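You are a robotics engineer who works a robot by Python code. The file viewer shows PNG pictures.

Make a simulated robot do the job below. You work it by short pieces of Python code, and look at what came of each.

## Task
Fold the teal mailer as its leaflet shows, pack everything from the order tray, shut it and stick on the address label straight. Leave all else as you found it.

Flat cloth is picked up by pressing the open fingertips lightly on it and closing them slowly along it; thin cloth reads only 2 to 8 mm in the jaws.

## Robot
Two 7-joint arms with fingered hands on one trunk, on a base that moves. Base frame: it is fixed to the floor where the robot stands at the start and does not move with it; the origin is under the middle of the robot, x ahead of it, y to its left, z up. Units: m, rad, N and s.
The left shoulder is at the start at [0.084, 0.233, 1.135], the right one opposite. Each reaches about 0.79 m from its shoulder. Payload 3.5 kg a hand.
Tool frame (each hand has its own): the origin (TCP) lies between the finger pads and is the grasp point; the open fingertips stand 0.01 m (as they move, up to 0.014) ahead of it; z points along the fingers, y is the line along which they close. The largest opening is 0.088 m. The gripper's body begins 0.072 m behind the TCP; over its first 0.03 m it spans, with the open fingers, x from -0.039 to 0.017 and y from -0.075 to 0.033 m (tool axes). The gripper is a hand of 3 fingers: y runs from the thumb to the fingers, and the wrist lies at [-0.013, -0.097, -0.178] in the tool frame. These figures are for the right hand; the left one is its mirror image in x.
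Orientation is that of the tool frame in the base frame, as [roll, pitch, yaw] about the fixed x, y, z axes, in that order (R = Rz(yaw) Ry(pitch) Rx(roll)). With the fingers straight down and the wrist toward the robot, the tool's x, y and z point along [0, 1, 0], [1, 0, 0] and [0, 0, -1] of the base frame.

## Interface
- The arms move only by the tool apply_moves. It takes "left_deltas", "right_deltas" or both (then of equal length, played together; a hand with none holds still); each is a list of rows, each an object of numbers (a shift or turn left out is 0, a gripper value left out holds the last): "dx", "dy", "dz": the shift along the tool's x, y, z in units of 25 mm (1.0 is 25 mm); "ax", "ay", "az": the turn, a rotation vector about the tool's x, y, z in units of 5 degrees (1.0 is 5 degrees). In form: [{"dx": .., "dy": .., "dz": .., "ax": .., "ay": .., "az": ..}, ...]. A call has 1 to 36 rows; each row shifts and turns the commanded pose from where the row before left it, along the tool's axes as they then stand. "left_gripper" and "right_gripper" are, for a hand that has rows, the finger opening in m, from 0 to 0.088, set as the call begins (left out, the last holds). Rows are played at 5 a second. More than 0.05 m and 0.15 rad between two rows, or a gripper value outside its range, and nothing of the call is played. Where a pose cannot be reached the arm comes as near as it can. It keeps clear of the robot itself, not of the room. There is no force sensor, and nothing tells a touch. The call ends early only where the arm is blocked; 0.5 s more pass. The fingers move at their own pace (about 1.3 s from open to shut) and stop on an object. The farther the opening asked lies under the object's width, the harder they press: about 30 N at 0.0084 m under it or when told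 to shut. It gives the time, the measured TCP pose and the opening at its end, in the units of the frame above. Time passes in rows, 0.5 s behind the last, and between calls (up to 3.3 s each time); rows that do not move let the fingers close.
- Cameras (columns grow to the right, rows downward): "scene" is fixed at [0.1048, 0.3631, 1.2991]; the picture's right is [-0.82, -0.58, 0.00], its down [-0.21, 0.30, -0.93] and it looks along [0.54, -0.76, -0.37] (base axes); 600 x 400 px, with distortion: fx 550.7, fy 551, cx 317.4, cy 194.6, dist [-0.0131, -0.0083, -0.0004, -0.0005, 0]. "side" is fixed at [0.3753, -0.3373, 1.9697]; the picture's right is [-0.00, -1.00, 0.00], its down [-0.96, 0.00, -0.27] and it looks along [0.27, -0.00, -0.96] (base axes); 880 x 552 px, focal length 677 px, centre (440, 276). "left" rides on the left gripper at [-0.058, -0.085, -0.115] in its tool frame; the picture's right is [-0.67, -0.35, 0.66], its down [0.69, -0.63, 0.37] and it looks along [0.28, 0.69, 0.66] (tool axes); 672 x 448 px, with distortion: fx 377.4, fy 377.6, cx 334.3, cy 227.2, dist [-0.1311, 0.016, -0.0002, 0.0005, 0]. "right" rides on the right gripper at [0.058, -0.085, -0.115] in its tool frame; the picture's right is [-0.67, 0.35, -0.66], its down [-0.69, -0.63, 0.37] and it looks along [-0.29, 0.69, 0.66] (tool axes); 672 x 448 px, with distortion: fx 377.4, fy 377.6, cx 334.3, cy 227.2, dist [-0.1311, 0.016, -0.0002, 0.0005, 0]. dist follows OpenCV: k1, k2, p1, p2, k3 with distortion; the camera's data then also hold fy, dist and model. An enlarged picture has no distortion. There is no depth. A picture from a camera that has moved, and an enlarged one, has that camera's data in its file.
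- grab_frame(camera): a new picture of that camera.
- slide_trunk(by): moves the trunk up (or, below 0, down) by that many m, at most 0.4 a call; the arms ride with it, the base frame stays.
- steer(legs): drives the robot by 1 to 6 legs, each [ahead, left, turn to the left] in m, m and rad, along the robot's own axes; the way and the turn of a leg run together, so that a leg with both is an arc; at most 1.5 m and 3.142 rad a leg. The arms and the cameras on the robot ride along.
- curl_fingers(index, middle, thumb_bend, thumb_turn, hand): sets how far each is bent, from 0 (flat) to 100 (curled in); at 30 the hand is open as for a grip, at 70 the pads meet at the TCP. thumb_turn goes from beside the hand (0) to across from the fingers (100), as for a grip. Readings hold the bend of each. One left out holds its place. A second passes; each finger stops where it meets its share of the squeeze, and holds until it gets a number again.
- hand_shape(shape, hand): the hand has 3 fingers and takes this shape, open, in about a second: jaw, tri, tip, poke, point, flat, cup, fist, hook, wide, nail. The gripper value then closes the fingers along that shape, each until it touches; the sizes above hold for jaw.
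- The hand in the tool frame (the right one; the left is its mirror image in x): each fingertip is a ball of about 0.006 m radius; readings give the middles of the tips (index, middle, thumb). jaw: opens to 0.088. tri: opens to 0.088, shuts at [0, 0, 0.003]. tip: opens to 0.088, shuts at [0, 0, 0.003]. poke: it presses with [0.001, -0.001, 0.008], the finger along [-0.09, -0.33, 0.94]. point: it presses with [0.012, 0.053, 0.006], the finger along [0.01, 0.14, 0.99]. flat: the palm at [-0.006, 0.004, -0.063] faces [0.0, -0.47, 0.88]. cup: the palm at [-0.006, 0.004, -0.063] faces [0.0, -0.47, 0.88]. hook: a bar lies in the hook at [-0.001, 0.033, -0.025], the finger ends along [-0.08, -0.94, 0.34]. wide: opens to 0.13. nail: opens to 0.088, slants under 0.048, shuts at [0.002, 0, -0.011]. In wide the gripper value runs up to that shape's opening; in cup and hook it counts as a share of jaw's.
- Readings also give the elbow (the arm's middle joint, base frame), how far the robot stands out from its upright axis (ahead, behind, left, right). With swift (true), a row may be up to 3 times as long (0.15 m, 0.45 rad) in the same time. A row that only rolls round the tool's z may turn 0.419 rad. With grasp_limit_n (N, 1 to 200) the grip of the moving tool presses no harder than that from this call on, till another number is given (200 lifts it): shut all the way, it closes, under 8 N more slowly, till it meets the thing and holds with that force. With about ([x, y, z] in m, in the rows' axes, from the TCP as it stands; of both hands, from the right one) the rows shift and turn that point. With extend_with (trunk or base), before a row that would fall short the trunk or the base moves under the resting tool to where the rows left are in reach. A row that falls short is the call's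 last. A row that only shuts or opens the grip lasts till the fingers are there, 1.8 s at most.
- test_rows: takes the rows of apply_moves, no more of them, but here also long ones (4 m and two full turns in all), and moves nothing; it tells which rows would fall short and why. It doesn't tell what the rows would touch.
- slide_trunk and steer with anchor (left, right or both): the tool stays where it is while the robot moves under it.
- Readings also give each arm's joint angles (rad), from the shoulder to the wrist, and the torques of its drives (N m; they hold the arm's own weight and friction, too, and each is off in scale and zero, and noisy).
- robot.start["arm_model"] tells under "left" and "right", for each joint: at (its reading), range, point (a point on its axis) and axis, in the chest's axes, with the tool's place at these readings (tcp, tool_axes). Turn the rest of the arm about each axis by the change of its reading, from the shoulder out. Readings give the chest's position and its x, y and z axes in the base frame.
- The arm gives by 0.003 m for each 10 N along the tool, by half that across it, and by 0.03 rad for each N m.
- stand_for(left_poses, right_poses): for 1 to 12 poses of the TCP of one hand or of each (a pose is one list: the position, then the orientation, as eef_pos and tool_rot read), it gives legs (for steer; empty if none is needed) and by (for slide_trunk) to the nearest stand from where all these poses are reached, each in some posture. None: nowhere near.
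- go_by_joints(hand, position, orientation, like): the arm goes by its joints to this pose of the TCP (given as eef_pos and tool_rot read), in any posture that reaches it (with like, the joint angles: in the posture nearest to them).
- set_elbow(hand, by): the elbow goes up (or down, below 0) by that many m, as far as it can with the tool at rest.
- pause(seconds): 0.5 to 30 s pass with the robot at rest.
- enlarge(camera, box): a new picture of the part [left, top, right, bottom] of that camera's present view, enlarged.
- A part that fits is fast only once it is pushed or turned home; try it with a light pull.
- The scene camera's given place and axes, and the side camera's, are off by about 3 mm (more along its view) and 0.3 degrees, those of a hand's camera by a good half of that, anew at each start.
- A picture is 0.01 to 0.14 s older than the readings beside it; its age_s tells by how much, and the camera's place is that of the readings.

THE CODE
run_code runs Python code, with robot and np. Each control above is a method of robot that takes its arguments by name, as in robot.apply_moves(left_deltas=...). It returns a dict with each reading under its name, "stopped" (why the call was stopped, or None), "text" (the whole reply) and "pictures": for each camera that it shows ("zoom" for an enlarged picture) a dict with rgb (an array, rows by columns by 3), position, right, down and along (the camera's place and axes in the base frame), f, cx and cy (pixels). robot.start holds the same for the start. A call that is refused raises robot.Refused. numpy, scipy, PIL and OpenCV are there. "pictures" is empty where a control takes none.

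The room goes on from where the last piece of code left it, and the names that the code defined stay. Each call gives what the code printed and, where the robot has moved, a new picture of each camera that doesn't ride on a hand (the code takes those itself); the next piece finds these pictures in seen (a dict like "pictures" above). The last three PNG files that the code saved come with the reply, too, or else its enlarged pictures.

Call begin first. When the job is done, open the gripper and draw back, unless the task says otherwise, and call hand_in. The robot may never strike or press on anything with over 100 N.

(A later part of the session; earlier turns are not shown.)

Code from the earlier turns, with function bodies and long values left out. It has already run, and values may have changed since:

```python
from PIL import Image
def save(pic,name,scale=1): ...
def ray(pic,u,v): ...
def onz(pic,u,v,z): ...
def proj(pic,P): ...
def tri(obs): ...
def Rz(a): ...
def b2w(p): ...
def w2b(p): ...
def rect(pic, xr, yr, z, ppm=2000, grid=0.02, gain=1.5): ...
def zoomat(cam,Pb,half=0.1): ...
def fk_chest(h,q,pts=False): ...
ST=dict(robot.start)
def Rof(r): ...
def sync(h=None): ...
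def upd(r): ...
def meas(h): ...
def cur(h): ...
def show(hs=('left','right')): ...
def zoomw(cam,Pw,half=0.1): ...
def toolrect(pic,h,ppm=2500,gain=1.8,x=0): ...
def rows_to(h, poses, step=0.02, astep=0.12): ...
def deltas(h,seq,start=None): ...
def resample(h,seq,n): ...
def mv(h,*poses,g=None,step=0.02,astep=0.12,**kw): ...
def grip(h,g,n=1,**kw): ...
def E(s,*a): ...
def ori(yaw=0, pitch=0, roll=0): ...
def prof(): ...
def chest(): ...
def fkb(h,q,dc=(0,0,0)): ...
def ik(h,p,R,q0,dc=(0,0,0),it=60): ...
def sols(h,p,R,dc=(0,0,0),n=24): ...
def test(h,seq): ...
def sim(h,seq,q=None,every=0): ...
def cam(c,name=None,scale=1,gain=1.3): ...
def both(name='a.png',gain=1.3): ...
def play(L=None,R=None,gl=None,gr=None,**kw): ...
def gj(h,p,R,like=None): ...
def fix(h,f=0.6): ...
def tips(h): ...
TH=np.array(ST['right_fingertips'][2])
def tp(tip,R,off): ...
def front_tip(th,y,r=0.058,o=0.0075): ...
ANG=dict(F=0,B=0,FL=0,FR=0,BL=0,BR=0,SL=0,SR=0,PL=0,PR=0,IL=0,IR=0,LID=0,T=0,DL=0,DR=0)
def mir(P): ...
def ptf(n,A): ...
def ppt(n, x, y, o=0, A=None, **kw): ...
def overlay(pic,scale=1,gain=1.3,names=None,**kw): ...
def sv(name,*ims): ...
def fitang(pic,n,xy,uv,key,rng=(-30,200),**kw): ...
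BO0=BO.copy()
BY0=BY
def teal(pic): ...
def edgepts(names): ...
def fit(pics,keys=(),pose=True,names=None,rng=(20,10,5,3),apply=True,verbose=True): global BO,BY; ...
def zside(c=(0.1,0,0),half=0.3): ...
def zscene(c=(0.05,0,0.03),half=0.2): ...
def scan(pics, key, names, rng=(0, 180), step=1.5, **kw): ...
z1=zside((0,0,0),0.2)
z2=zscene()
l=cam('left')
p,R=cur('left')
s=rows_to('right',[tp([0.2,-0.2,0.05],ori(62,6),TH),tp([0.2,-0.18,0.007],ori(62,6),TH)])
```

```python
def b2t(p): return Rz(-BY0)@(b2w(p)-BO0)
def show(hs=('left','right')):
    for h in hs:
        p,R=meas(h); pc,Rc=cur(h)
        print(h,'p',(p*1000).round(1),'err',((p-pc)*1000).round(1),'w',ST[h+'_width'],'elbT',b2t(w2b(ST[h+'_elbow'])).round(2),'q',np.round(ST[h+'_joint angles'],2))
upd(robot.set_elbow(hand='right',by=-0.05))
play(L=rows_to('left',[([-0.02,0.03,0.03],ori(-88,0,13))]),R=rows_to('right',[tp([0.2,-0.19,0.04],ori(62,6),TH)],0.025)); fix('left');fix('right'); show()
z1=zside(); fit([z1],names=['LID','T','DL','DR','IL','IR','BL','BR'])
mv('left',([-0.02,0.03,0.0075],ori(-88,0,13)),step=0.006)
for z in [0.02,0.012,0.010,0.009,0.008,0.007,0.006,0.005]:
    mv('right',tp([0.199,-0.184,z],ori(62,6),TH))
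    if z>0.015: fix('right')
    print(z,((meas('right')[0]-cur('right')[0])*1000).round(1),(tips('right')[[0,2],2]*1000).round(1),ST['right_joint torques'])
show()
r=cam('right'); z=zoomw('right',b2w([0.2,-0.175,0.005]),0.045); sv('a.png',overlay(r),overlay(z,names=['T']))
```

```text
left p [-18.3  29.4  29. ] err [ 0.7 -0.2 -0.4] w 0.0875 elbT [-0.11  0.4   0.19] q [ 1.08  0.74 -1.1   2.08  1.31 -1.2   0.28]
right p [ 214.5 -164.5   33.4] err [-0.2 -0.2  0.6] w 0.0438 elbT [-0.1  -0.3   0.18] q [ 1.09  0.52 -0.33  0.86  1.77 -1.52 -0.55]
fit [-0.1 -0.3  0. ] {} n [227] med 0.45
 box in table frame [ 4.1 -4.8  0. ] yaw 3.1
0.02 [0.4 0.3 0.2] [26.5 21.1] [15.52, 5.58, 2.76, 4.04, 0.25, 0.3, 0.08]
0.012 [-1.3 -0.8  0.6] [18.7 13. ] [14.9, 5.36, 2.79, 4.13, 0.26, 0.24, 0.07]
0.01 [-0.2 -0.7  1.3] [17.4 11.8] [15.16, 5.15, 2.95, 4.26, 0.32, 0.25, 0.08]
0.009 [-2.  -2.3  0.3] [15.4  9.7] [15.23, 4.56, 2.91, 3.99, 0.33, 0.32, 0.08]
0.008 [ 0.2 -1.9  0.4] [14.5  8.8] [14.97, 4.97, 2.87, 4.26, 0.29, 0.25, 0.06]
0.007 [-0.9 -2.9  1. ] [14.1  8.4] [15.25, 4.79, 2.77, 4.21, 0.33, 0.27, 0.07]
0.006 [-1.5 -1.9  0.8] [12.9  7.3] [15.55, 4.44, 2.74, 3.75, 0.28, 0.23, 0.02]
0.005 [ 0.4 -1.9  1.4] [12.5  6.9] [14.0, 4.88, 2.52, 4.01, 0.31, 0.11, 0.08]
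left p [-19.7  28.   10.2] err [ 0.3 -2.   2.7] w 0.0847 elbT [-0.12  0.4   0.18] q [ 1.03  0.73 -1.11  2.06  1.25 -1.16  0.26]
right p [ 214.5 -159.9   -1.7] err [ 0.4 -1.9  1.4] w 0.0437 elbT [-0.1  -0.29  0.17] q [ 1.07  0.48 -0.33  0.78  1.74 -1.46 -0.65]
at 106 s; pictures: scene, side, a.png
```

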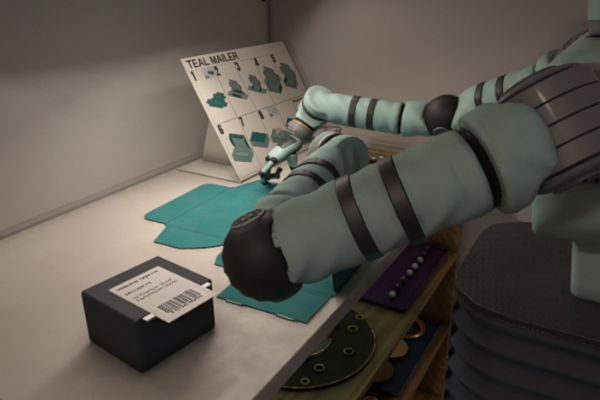

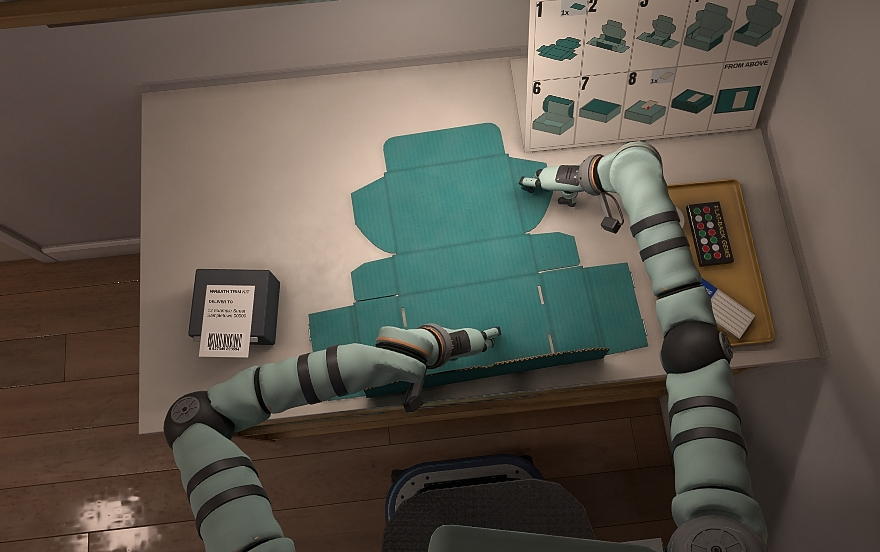

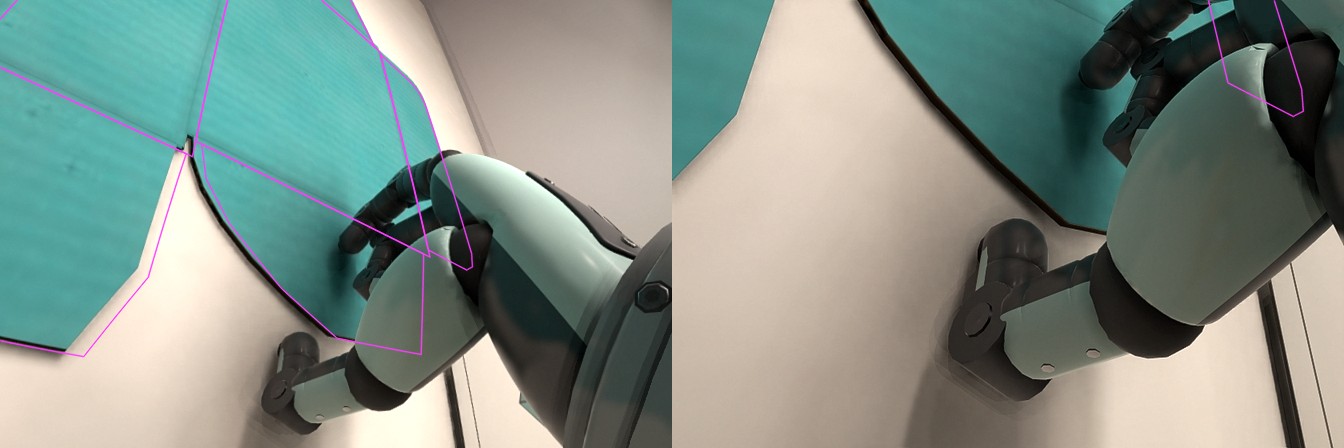

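```python
hd=np.array([np.cos(np.radians(62)),np.sin(np.radians(62)),0]); t0=np.array([0.199,-0.184,0.0045]); ims=[]
for d in [0.006,0.010,0.013,0.016,0.019,0.022]:
    mv('right',tp(t0+hd*d,ori(62,6),TH),step=0.002)
    print(d,((meas('right')[0]-cur('right')[0])*1000).round(1),(tips('right')[2]*1000).round(1),ST['right_bend'],ST['right_joint torques'])
    if d in(0.013,0.019,0.022): ims.append(np.asarray(robot.enlarge(camera='right',box=[230,280,410,420])['pictures']['zoom']['rgb'])[:,60:560])
sv('a.png',*ims)
```

```text
0.006 [-0.6 -1.2  1.6] [ 201.7 -180.     6.9] [58.0, 93.0, 38.0, 100.0] [13.87, 3.1, 1.78, 3.16, 0.06, 0.33, 0.05]
0.01 [ 0.3 -1.2  2.3] [ 204.2 -176.8    7.5] [58.0, 93.0, 38.0, 100.0] [14.75, 3.86, 2.44, 3.54, 0.19, 0.31, 0.0]
0.013 [-2.  -1.   1.7] [ 204.3 -174.5    6.5] [58.0, 93.0, 38.0, 100.0] [14.43, 3.81, 1.86, 3.7, 0.3, 0.04, 0.11]
0.016 [-2.  -3.2  2.1] [ 205.7 -174.1    7. ] [58.0, 93.0, 38.0, 100.0] [14.29, 2.49, 2.04, 4.16, 0.27, 0.56, 0.06]
0.019 [-1.2 -1.9  2. ] [ 208.3 -168.4    6.8] [58.0, 93.0, 38.0, 100.0] [15.0, 2.95, 2.18, 4.3, 0.53, 0.51, 0.08]
0.022 [-0.9 -2.4  1.8] [ 209.2 -167.4    6.2] [58.0, 93.0, 38.0, 100.0] [14.61, 2.18, 1.93, 4.18, 0.61, 0.31, 0.12]
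at 110 s; pictures: scene, side, a.png
```

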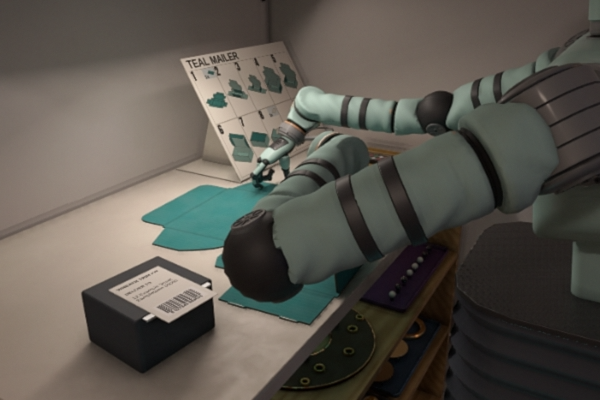

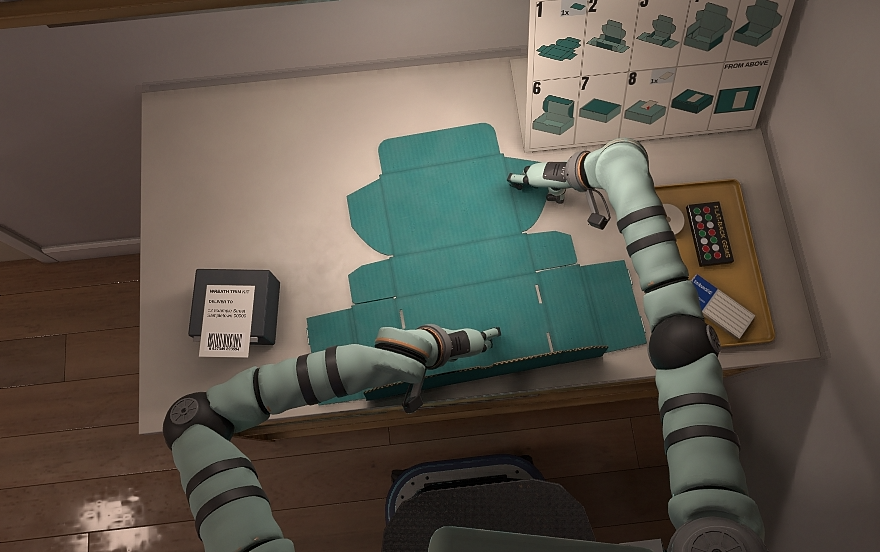

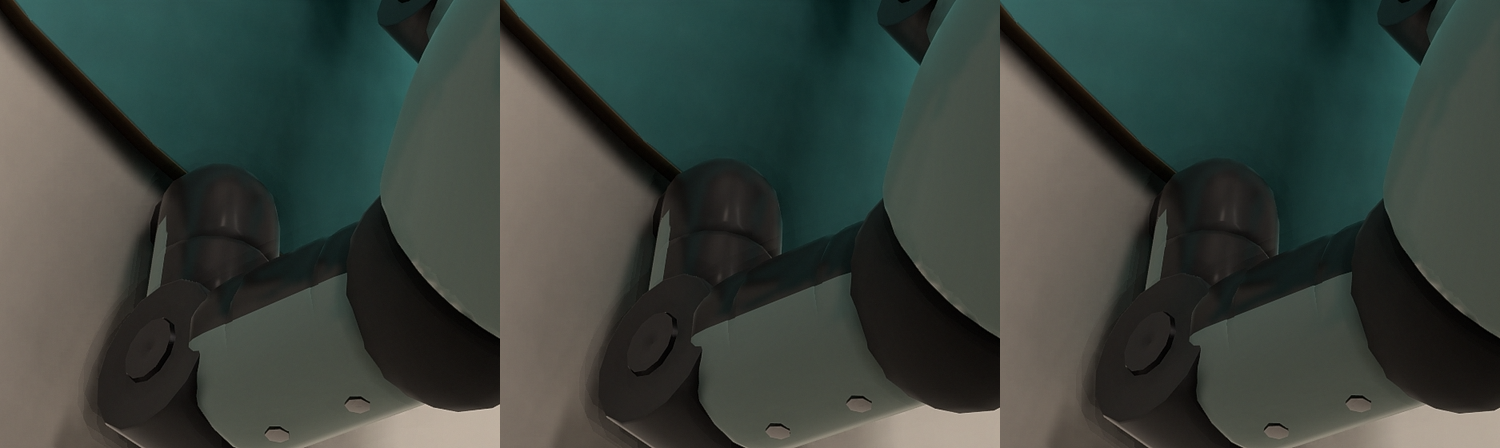

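```python
ims=[]
for d,z,pt in [(0.022,0.009,8),(0.022,0.013,10),(0.024,0.018,14)]:
    mv('right',tp(np.r_[(t0+hd*d)[:2],z],ori(62,pt),TH),step=0.002)
    print(d,((meas('right')[0]-cur('right')[0])*1000).round(1),(tips('right')[2]*1000).round(1),ST['right_bend'],ST['right_joint torques'])
    ims.append(np.asarray(robot.enlarge(camera='right',box=[160,200,460,420])['pictures']['zoom']['rgb'])[:,60:560])
sv('a.png',*ims)
```

```text
0.022 [-1.9 -1.1  0.6] [ 208.1 -165.6    9.1] [58.0, 93.0, 38.0, 100.0] [15.98, 3.47, 2.96, 4.82, 0.77, 0.54, 0.07]
0.022 [ 0.7 -0.8  1.8] [ 211.1 -166.6   15.6] [58.0, 93.0, 38.0, 100.0] [14.96, 4.87, 2.88, 4.45, 0.38, 0.24, 0.07]
0.024 [-1.1 -1.5  1.2] [ 209.8 -164.9   19.2] [58.0, 93.0, 38.0, 100.0] [15.04, 5.2, 2.61, 4.25, 0.41, 0.23, 0.06]
at 114 s; pictures: scene, side, a.png
```

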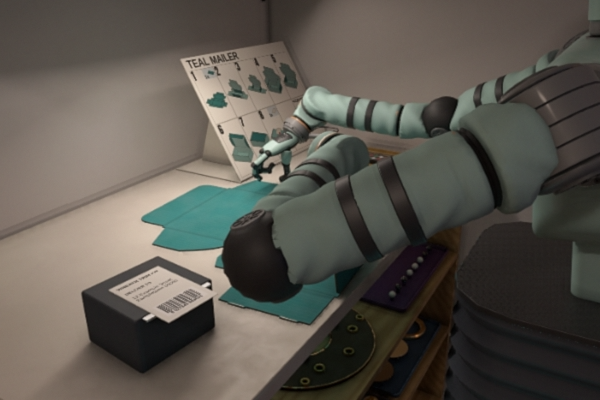

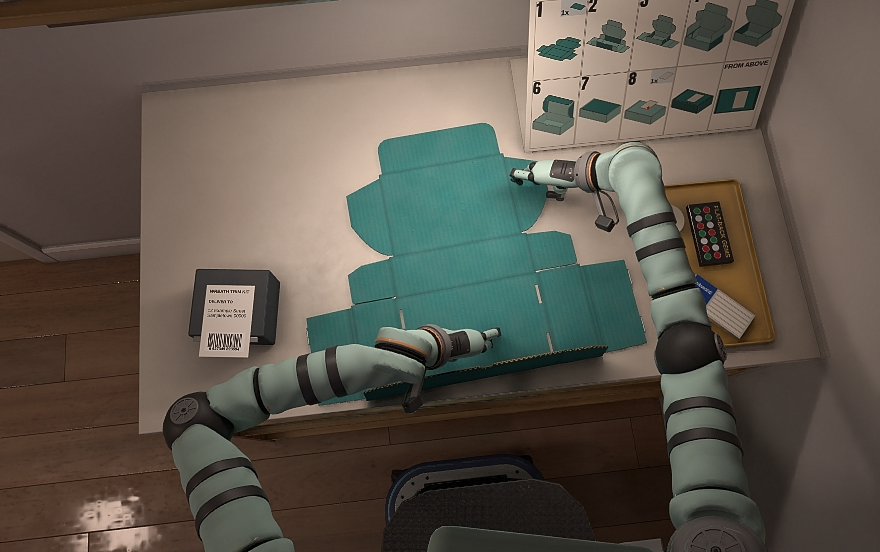

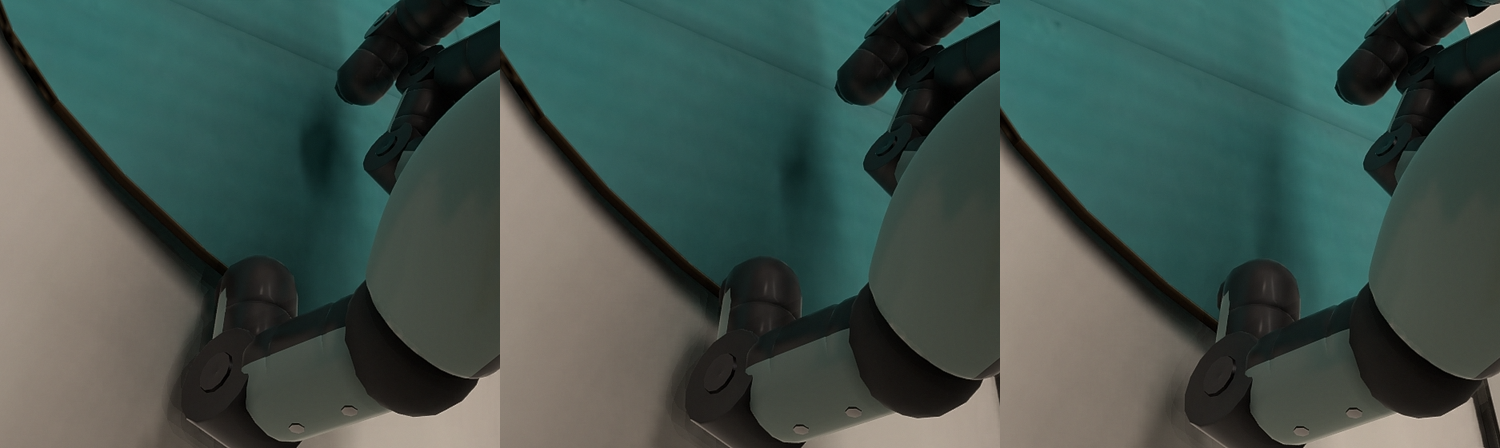

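```python
mv('right',tp([0.17,-0.25,0.03],ori(62,22),TH))
p,R=cur('left'); mv('left',(p+[0,0,0.03],R),([0.0,0.03,0.10],ori(-80,0,0)),([-0.072,-0.01,0.115],ori(-5,-3)),g=0.05); fix('left')
z1=zside(); fit([z1],names=['LID','T','DL','DR','IL','IR','BL','BR'])
l=cam('left');r=cam('right'); fit([l,r],names=['LID','T','DL','DR','IL','IR','BL','BR','SL','SR'],apply=False,rng=(8,4,3))
sv('a.png',overlay(l),overlay(r)); show()
```

```text
fit [-0.3  2.5  1.2] {} n [224] med 0.59
 box in table frame [ 3.7 -2.3  0. ] yaw 4.3
fit [-0.7  4.4 -0. ] {} n [141, 121] med 0.89
left p [-70.9 -12.5 114.4] err [ 0.5 -0.6 -0.2] w 0.0506 elbT [-0.06  0.26  0.35] q [ 1.77  0.47 -1.42  2.16  1.74 -2.05  2.73]
right p [ 180.4 -231.2   29.2] err [-0.6 -1.8 -1.3] w 0.0441 elbT [-0.14 -0.34  0.15] q [ 0.87  0.61 -0.12  0.96  2.   -1.54 -0.76]
at 120 s; pictures: scene, side, a.png
```

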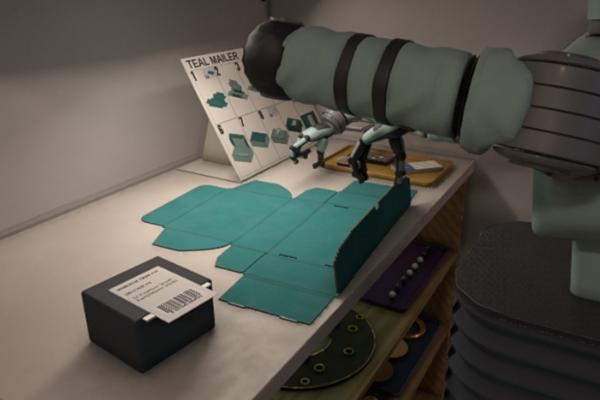

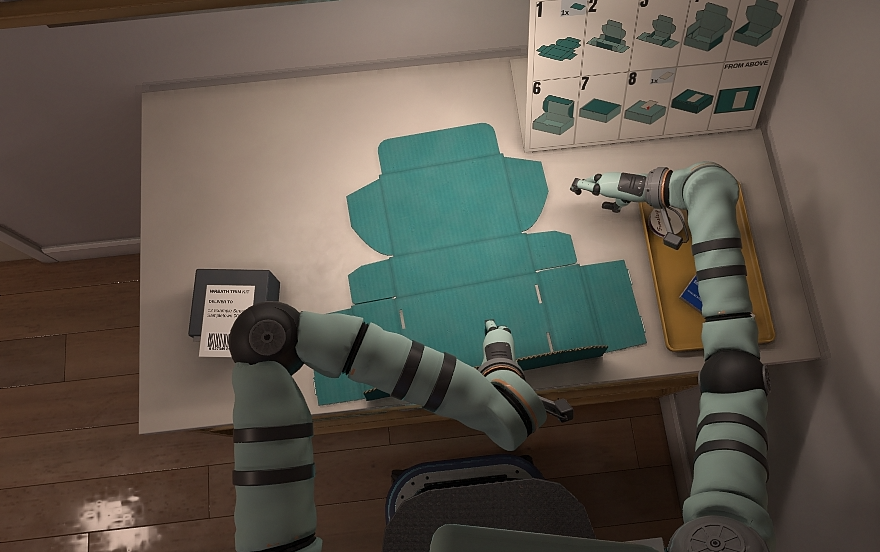

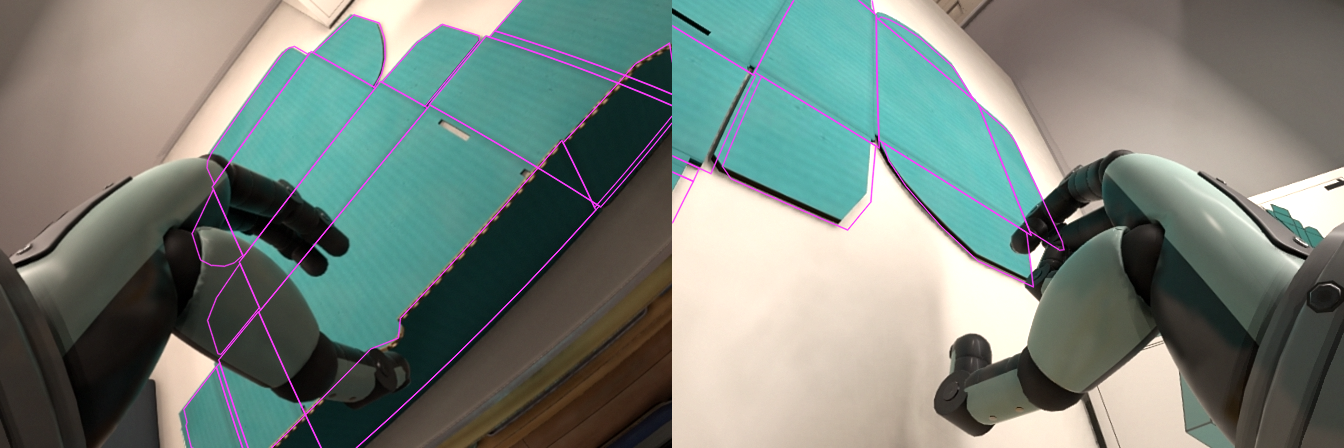

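```python
upd(robot.set_elbow(hand='left',by=-0.12)); show(['left'])
xw=ppt('F',-79-45,0)[0]
mv('left',([xw,-0.02,0.10],ori(0,0)),([xw,-0.02,0.048],ori(0,0)))
grip('left',0.0,grasp_limit_n=12); show(['left']); PIN=cur('left')[0].copy()
s=rows_to('left',[(PIN+[0.002,0,0.04],ori(0,2)),(PIN+[0.012,0,0.12],ori(0,5))],0.012); sim('left',s)
play(L=s); show()
z2=zscene(); r=cam('right'); sv('a.png',overlay(z2,names=['T']),overlay(r,names=['T']))
```

```text
left p [-71.1 -12.5 114.8] err [ 0.3 -0.6  0.2] w 0.0506 elbT [-0.06  0.26  0.23] q [ 1.39  0.34 -1.12  2.15  1.95 -2.71  2.93]
left p [-75.  -17.5  49.8] err [-0.7  2.5  1.8] w 0.0 elbT [-0.06  0.24  0.26] q [ 1.53  0.32 -1.46  2.08  1.64 -2.33  2.96]
left sim end q [ 1.86  0.43 -1.36  2.13  1.93 -2.3   2.96] elb [-0.04  0.24  0.38] wr [-0.17 -0.01  0.34] margin 0.02 err 0.0009 min|q6| 2.28
left p [-63.3 -19.  167.9] err [-1.   1.  -0.1] w 0.0 elbT [-0.06  0.24  0.39] q [ 1.91  0.44 -1.38  2.14  1.92 -2.23  2.96]
right p [ 180.4 -231.1   29.3] err [-0.6 -1.7 -1.2] w 0.0441 elbT [-0.14 -0.35  0.14] q [ 0.87  0.61 -0.12  0.96  2.   -1.54 -0.77]
at 127 s; pictures: scene, side, a.png
```

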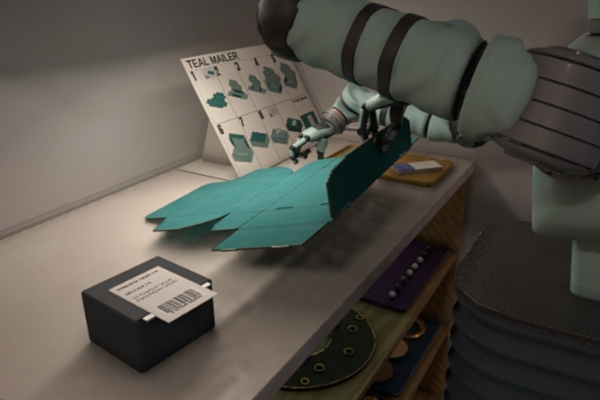

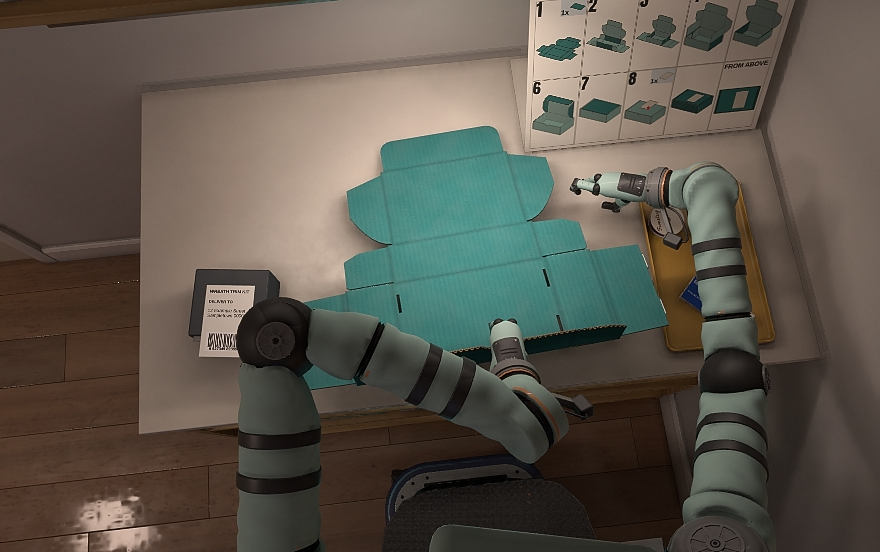

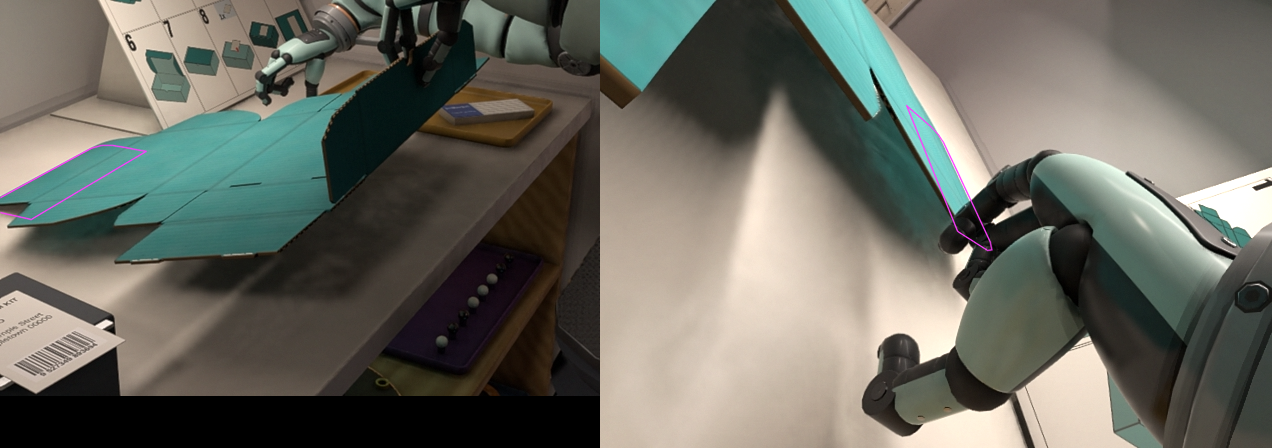

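```python
upd(robot.curl_fingers(index=12,middle=12,hand='right')); print(ST['right_fingertips'],ST['right_bend'])
TH=np.array(ST['right_fingertips'][2])
z=zoomat('side',[0.22,-0.16,0.04],0.08); r=cam('right')
Image.fromarray(rect(z,(0.12,0.32),(-0.27,-0.07),0.04,ppm=2400,gain=1.3)).save('b.png'); sv('a.png',overlay(r,names=['T']))
print(tips('right'))
```

```text
[[0.0072, 0.0648, -0.0059], [-0.0083, 0.0514, -0.004], [0.0003, -0.0292, -0.0113]] [18.0, 29.0, 38.0, 100.0]
[[ 0.203  -0.1758  0.0595]
 [ 0.2109 -0.1936  0.0527]
 [ 0.1656 -0.2572  0.0297]]
at 129 s; pictures: scene, side, b.png, a.png
```

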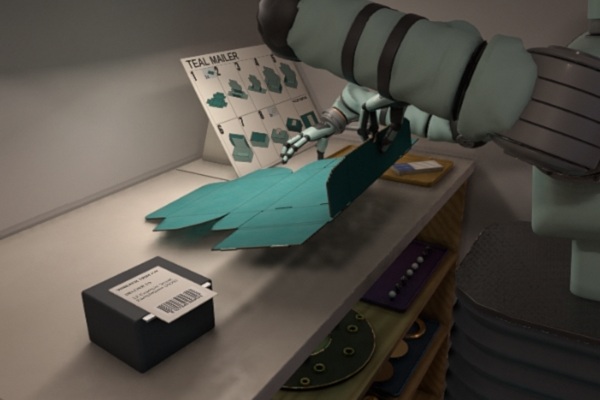

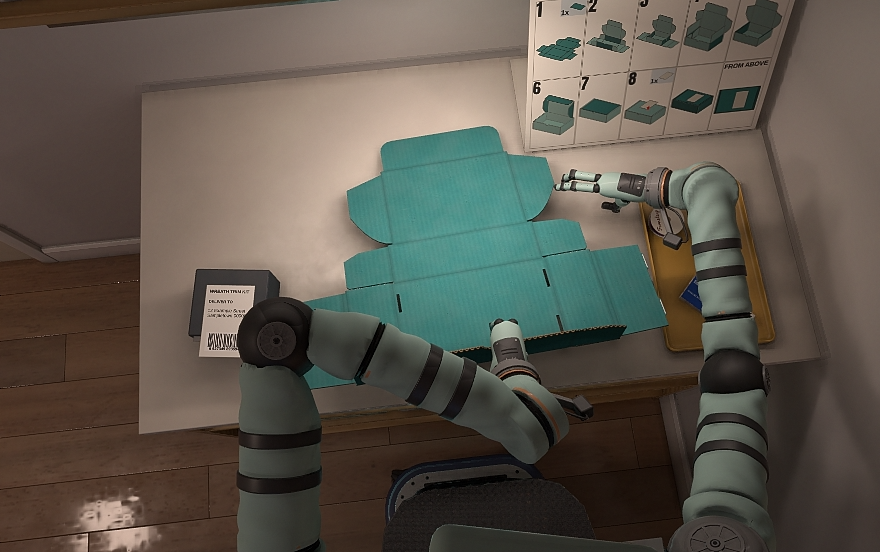

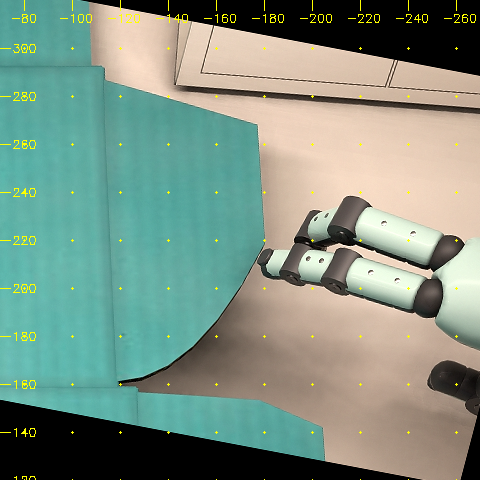

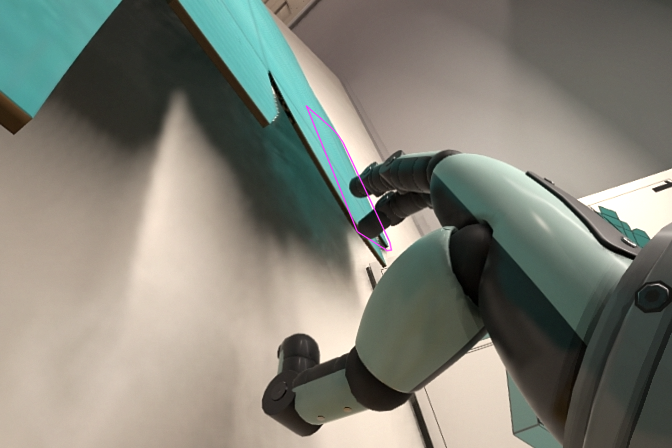

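```python
upd(robot.pause(seconds=0.6)); print(ST['right_fingertips'])
mv('right',tp([0.19,-0.25,0.03],ori(70,30),TH),tp([0.195,-0.235,0.015],ori(70,30),TH),tp([0.221,-0.161,0.015],ori(70,30),TH),step=0.012); print(tips('right'))
r1=cam('right')
mv('left',(PIN+[0.002,0,0.04],ori(0,2)),(PIN+[0,0,0.001],ori(0,0)),step=0.012); show()
r=cam('right'); sv('a.png',overlay(r1,names=['T']),overlay(r,names=['T']))
```

```text
[[0.0076, 0.0698, -0.0088], [-0.0096, 0.0648, -0.0027], [0.0003, -0.0292, -0.0113]]
ENDED: ['time: 130.8', 'right hand out of reach, approached as far as the arm can: row 3 (row 3: the arm is stretched; short by 0.01 m and 0.0 rad)', "right joints allow a turn about the tool's z of: [0.0, 0.0]"]
right p [ 202.  -221.9   33.4] err [-29.9 -89.9  13.6] w 0.0841 elbT [-0.08 -0.3   0.22] q [ 1.22  0.52  0.04  0.21  2.09 -1.79 -1.18]
Traceback (most recent call last):
  File "code31", line 3, in <module>
    mv('right',tp([0.19,-0.25,0.03],ori(70,30),TH),tp([0.195,-0.235,0.015],ori(70,30),TH),tp([0.221,-0.161,0.015],ori(70,30),TH),step=0.012); print(tips('right'))
    ~~^^^^^^^^^^^^^^^^^^^^^^^^^^^^^^^^^^^^^^^^^^^^^^^^^^^^^^^^^^^^^^^^^^^^^^^^^^^^^^^^^^^^^^^^^^^^^^^^^^^^^^^^^^^^^^^^^^^^^^^^^^^^^^^^^^^^^^
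  File "code9", line 65, in mv
    return play(L=s,gl=g,**kw) if h=='left' else play(R=s,gr=g,**kw)
                                                 ~~~~^^^^^^^^^^^^^^^
  File "code13", line 22, in play
    raise RuntimeError('move ended early')
RuntimeError: move ended early
at 131 s; pictures: scene, side
```

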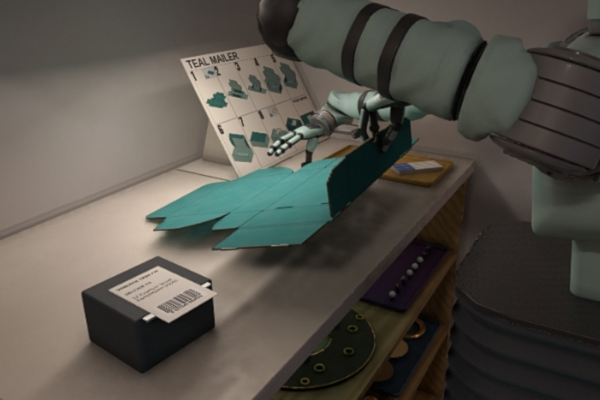

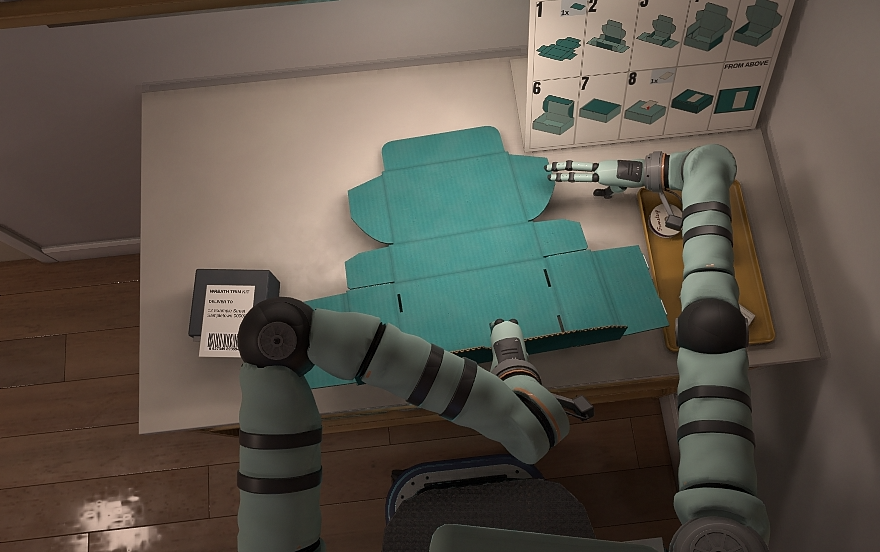

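```python
mv('left',(PIN+[0.007,0,0.098],ori(0,4)),step=0.012)
RO=ori(60,21)
s=rows_to('right',[tp([0.175,-0.24,0.025],RO,TH),tp([0.185,-0.22,0.013],RO,TH),tp([0.216,-0.161,0.013],RO,TH)],0.012); sim('right',s,every=3)
play(R=s); print(tips('right'))
r1=cam('right');sv('a.png',overlay(r1,names=['T'])); show()
```

```text
0 [ 1.    0.52 -0.02  0.67  2.02 -1.65 -0.93] [-0.14 -0.3   0.17]
    3 [ 0.92  0.5  -0.09  0.87  1.87 -1.49 -0.8 ] [-0.15 -0.3   0.14]
    6 [ 0.98  0.45 -0.11  0.79  1.83 -1.44 -0.83] [-0.14 -0.29  0.15]
    9 [ 1.05  0.39 -0.12  0.7   1.79 -1.38 -0.87] [-0.13 -0.26  0.16]
right sim end q [ 1.07  0.37 -0.13  0.65  1.78 -1.36 -0.89] elb [-0.12 -0.26  0.17] wr [ 0.17 -0.27  0.14] margin 0.62 err 0.0001 min|q6| 1.36
[[ 0.255  -0.0742  0.0473]
 [ 0.2728 -0.0772  0.0457]
 [ 0.2146 -0.1585  0.0139]]
left p [-66.6 -20.1 145.9] err [ 0.8 -0.1 -0.1] w 0.0 elbT [-0.06  0.23  0.38] q [ 1.88  0.41 -1.43  2.14  1.87 -2.22  2.98]
right p [ 230.6 -131.5   13.9] err [-1.3  2.5  1. ] w 0.0842 elbT [-0.1  -0.27  0.16] q [ 1.03  0.38 -0.12  0.74  1.75 -1.38 -0.83]
at 134 s; pictures: scene, side, a.png
```

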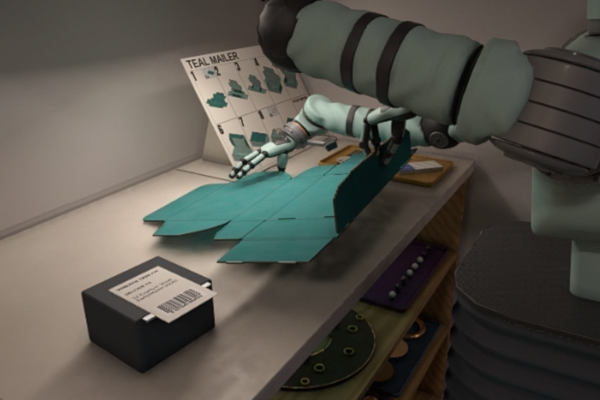

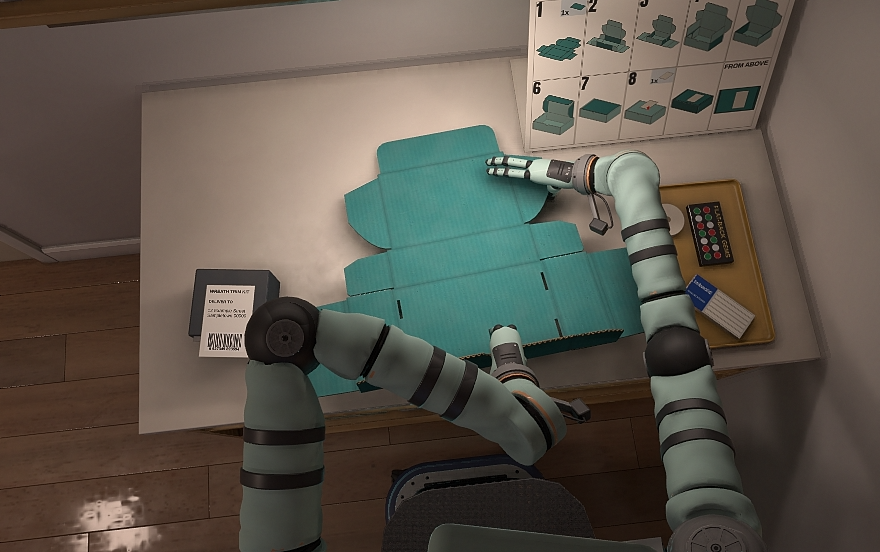

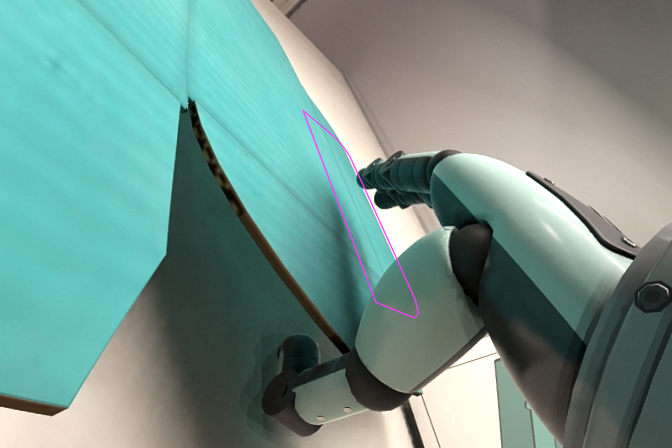

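```python
mv('left',(PIN+[0.002,0,0.04],ori(0,2)),(PIN+[0,0,0.001],ori(0,0)),step=0.012); show()
r=cam('right'); z2=zscene(); sv('a.png',overlay(r,names=['T']),overlay(z2,names=['T']))
```

```text
left p [-74.4 -20.4  49.8] err [-0.  -0.4  0.8] w 0.0 elbT [-0.05  0.23  0.3 ] q [ 1.65  0.32 -1.54  2.08  1.63 -2.17  2.96]
right p [ 231.  -131.3   14.4] err [-0.9  2.7  1.5] w 0.0842 elbT [-0.1  -0.27  0.16] q [ 1.03  0.38 -0.11  0.75  1.75 -1.38 -0.82]
at 137 s; pictures: scene, side, a.png
```

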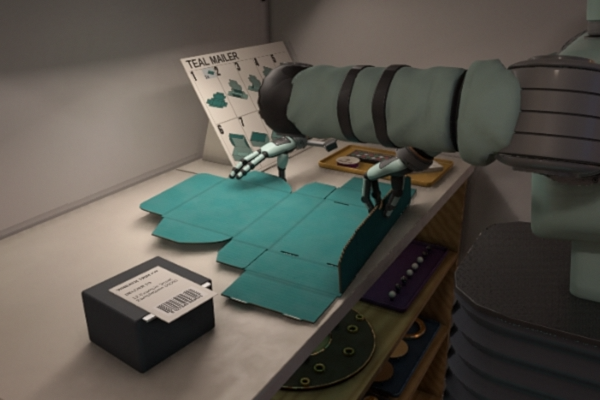

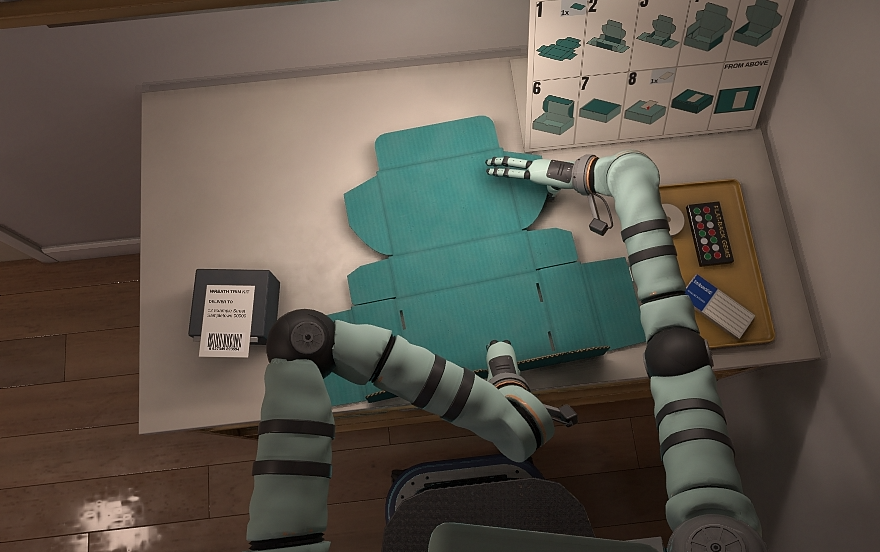

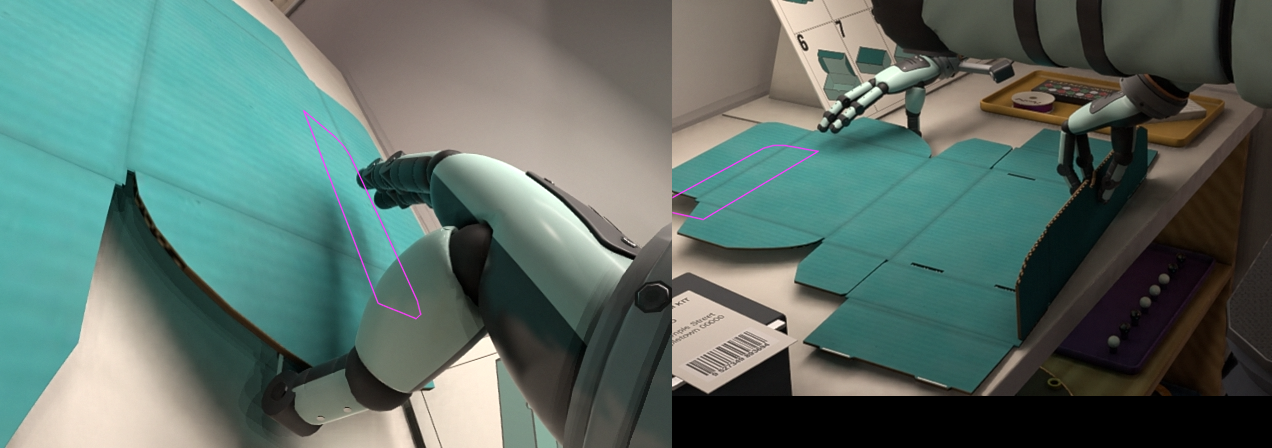

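```python
grip('left',0.04)
mv('left',(PIN+[0.002,0,0.06],ori(0,0)),([0.0,0.03,0.10],ori(-80,0,0))); grip('left',0.088); upd(robot.set_elbow(hand='left',by=-0.06))
mv('left',([-0.018,0.02,0.035],ori(-88,0,13))); fix('left')
mv('left',([-0.018,0.02,0.005],ori(-88,0,13)),step=0.006); show()
z1=zside(); ANG['B']=5; fit([z1],keys=['B','LID','DR'],names=['LID','T','DL','DR','IL','IR','BL','BR','SL','SR'])
r=cam('right'); sv('a.png',overlay(z1),overlay(r)); print(tips('right'))
```

```text
left p [-19.1  21.2   9.1] err [-1.1  1.2  4.1] w 0.0816 elbT [-0.15  0.37  0.11] q [ 0.8   0.55 -0.84  2.04  1.26 -1.45  0.18]
right p [ 230.3 -130.3   13.1] err [-1.6  3.8  0.2] w 0.0833 elbT [-0.11 -0.27  0.16] q [ 1.04  0.38 -0.11  0.74  1.75 -1.38 -0.83]
fit [-1.4 -1.3  1. ] {'B': 3.4, 'LID': 3.2, 'DR': 9.2} n [260] med 0.40
 box in table frame [ 2.4 -3.8  0. ] yaw 5.4
[[ 0.2548 -0.0762  0.0465]
 [ 0.2725 -0.0795  0.0449]
 [ 0.2142 -0.1594  0.0128]]
at 151 s; pictures: scene, side, a.png
```

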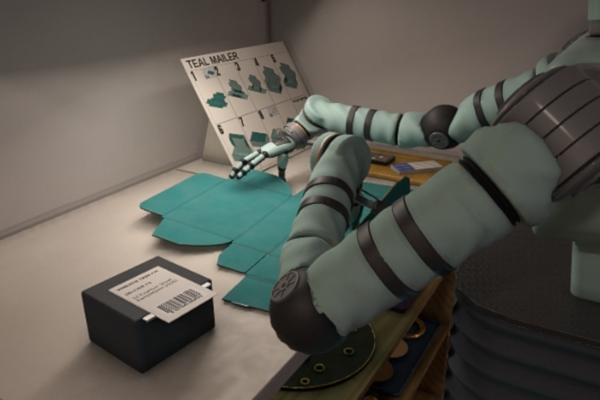

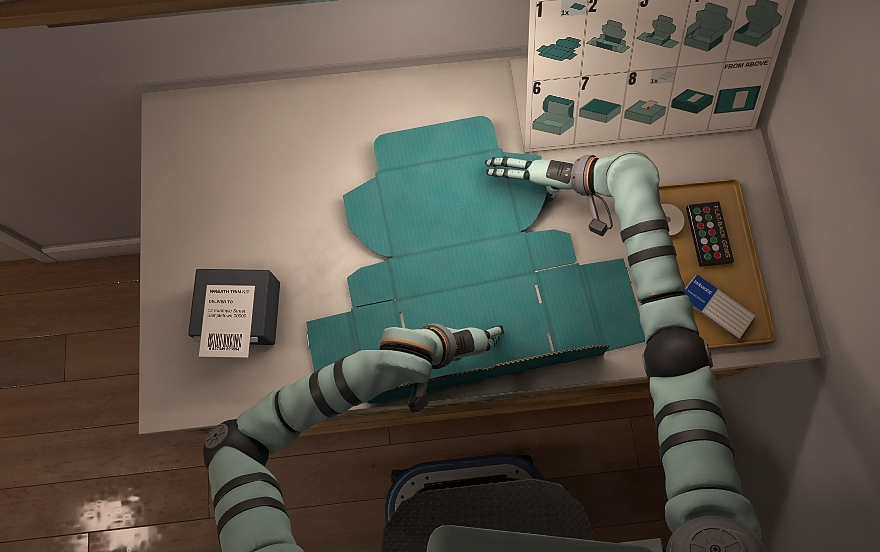

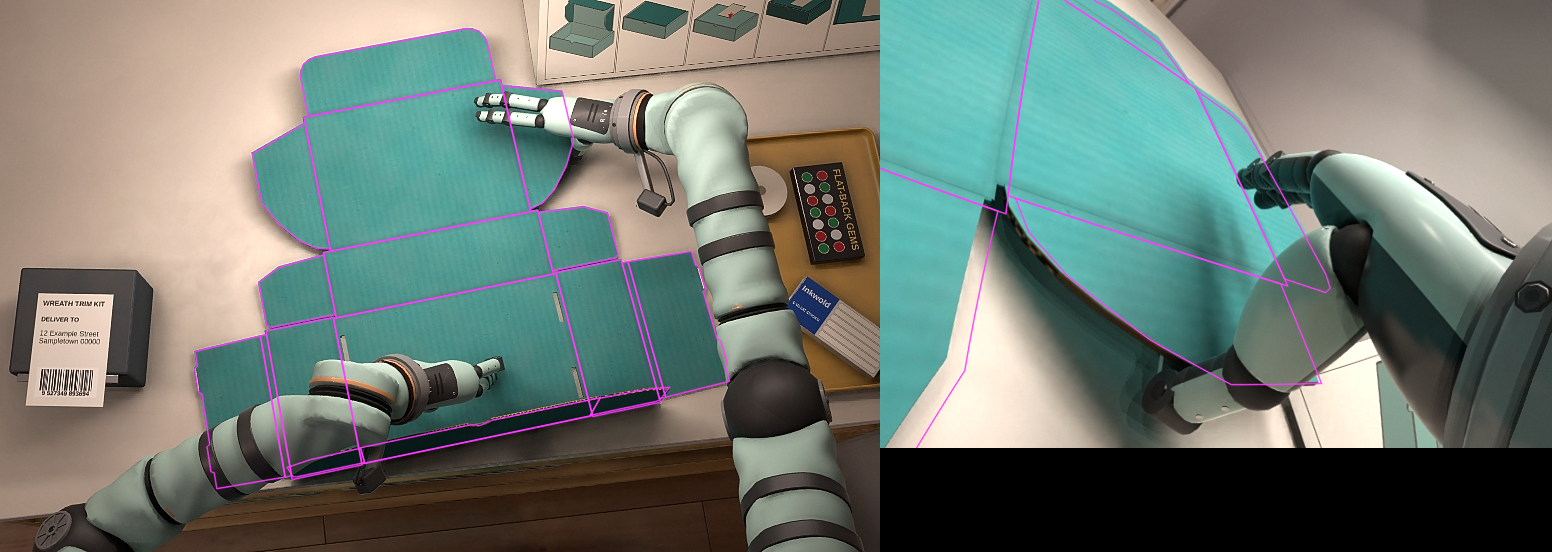

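```python
fix('right',0.8)
def lidpose(b,l=None,d=None):
    k=min(1,max(0,b)/38); l=3+17*k if l is None else l; d=9+11*k if d is None else d
    tip=ppt('DR',216,-158,-7.5,B=b,LID=l,DR=d)
    R=E('y',-0.72*(b+l-6.4))@ori(60+min(28,(b-3.4)*0.6),21)
    return tp(tip,R,TH),dict(B=b,LID=l,DR=d)
FT=np.array(ST['right_fingertips'])
for b in [3.4,20,40,60,80,95]:
    (p,R),A=lidpose(b); Rl,tl=ptf('LID',dict(ANG,**A)); print(b,p.round(3),(((FT[:2]@R.T+p)-tl)@Rl*1000).round(0).tolist(),'cam',(p+R@[0.058,-0.085,-0.115]).round(3))
s=rows_to('right',[lidpose(b)[0] for b in np.arange(4,96,3)],0.012); sim('right',s,every=6)
mv('right',*[lidpose(b)[0] for b in np.arange(5,51,3)],step=0.012); show(); ANG.update(lidpose(50)[1])
z1=zside(); z2=zscene((0.1,0,0.1),0.25); fit([z1],names=['IL','IR','SL','SR'],rng=(8,4,3)); fit([z1,z2],keys=['B','LID','DR'],pose=False,names=['LID','T','DL','DR','BL','BR'])
r=cam('right'); sv('a.png',overlay(z2),overlay(r))
```

```text
3.4 [ 0.231 -0.132  0.016] [[260.0, -74.0, 31.0], [277.0, -77.0, 27.0]] cam [ 0.119 -0.207  0.091]
20 [ 0.21  -0.129  0.068] [[248.0, -68.0, 33.0], [265.0, -68.0, 27.0]] cam [ 0.095 -0.222  0.111]
40 [ 0.163 -0.127  0.111] [[234.0, -64.0, 39.0], [249.0, -60.0, 31.0]] cam [ 0.057 -0.238  0.125]
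60 [ 0.119 -0.127  0.131] [[227.0, -64.0, 42.0], [242.0, -59.0, 33.0]] cam [ 0.02  -0.245  0.127]
80 [ 0.073 -0.127  0.137] [[230.0, -64.0, 41.0], [244.0, -59.0, 30.0]] cam [-0.022 -0.245  0.109]
95 [ 0.038 -0.127  0.13 ] [[233.0, -64.0, 40.0], [245.0, -59.0, 28.0]] cam [-0.05  -0.245  0.085]
    0 [ 1.07  0.37 -0.1   0.68  1.77 -1.38 -0.91] [-0.12 -0.25  0.16]
    6 [ 0.9   0.41 -0.05  1.09  1.85 -1.46 -1.02] [-0.16 -0.27  0.13]
    12 [ 0.76  0.44 -0.01  1.43  1.91 -1.52 -1.18] [-0.19 -0.29  0.1 ]
    18 [ 0.63  0.45  0.03  1.69  1.91 -1.54 -1.31] [-0.23 -0.3   0.08]
    24 [ 0.45  0.38  0.11  1.91  1.88 -1.49 -1.49] [-0.27 -0.29  0.04]
    30 [ 0.26  0.27  0.18  2.06  1.91 -1.47 -1.78] [-0.33 -0.26  0.02]
right sim end q [ 0.26  0.27  0.18  2.06  1.91 -1.47 -1.78] elb [-0.33 -0.26  0.02] wr [-0.09 -0.28  0.17] margin 0.45 err 0.0002 min|q6| 1.38
left p [-17.1  22.7   9.5] err [-0.8  1.   4.5] w 0.0817 elbT [-0.15  0.37  0.11] q [ 0.81  0.55 -0.84  2.04  1.27 -1.46  0.18]
right p [ 142.3 -127.5  123.7] err [ 1.4 -1.   1.8] w 0.0838 elbT [-0.17 -0.33  0.1 ] q [ 0.7   0.48 -0.01  1.58  1.94 -1.56 -1.24]
fit [-0.8  0.7 -0.3] {} n [109] med 0.67
 box in table frame [ 1.6 -3.2  0. ] yaw 5.1
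fit  {'B': 51.6, 'LID': 9.6, 'DR': 20.9} n [142, 135] med 0.91
at 156 s; pictures: scene, side, a.png
```

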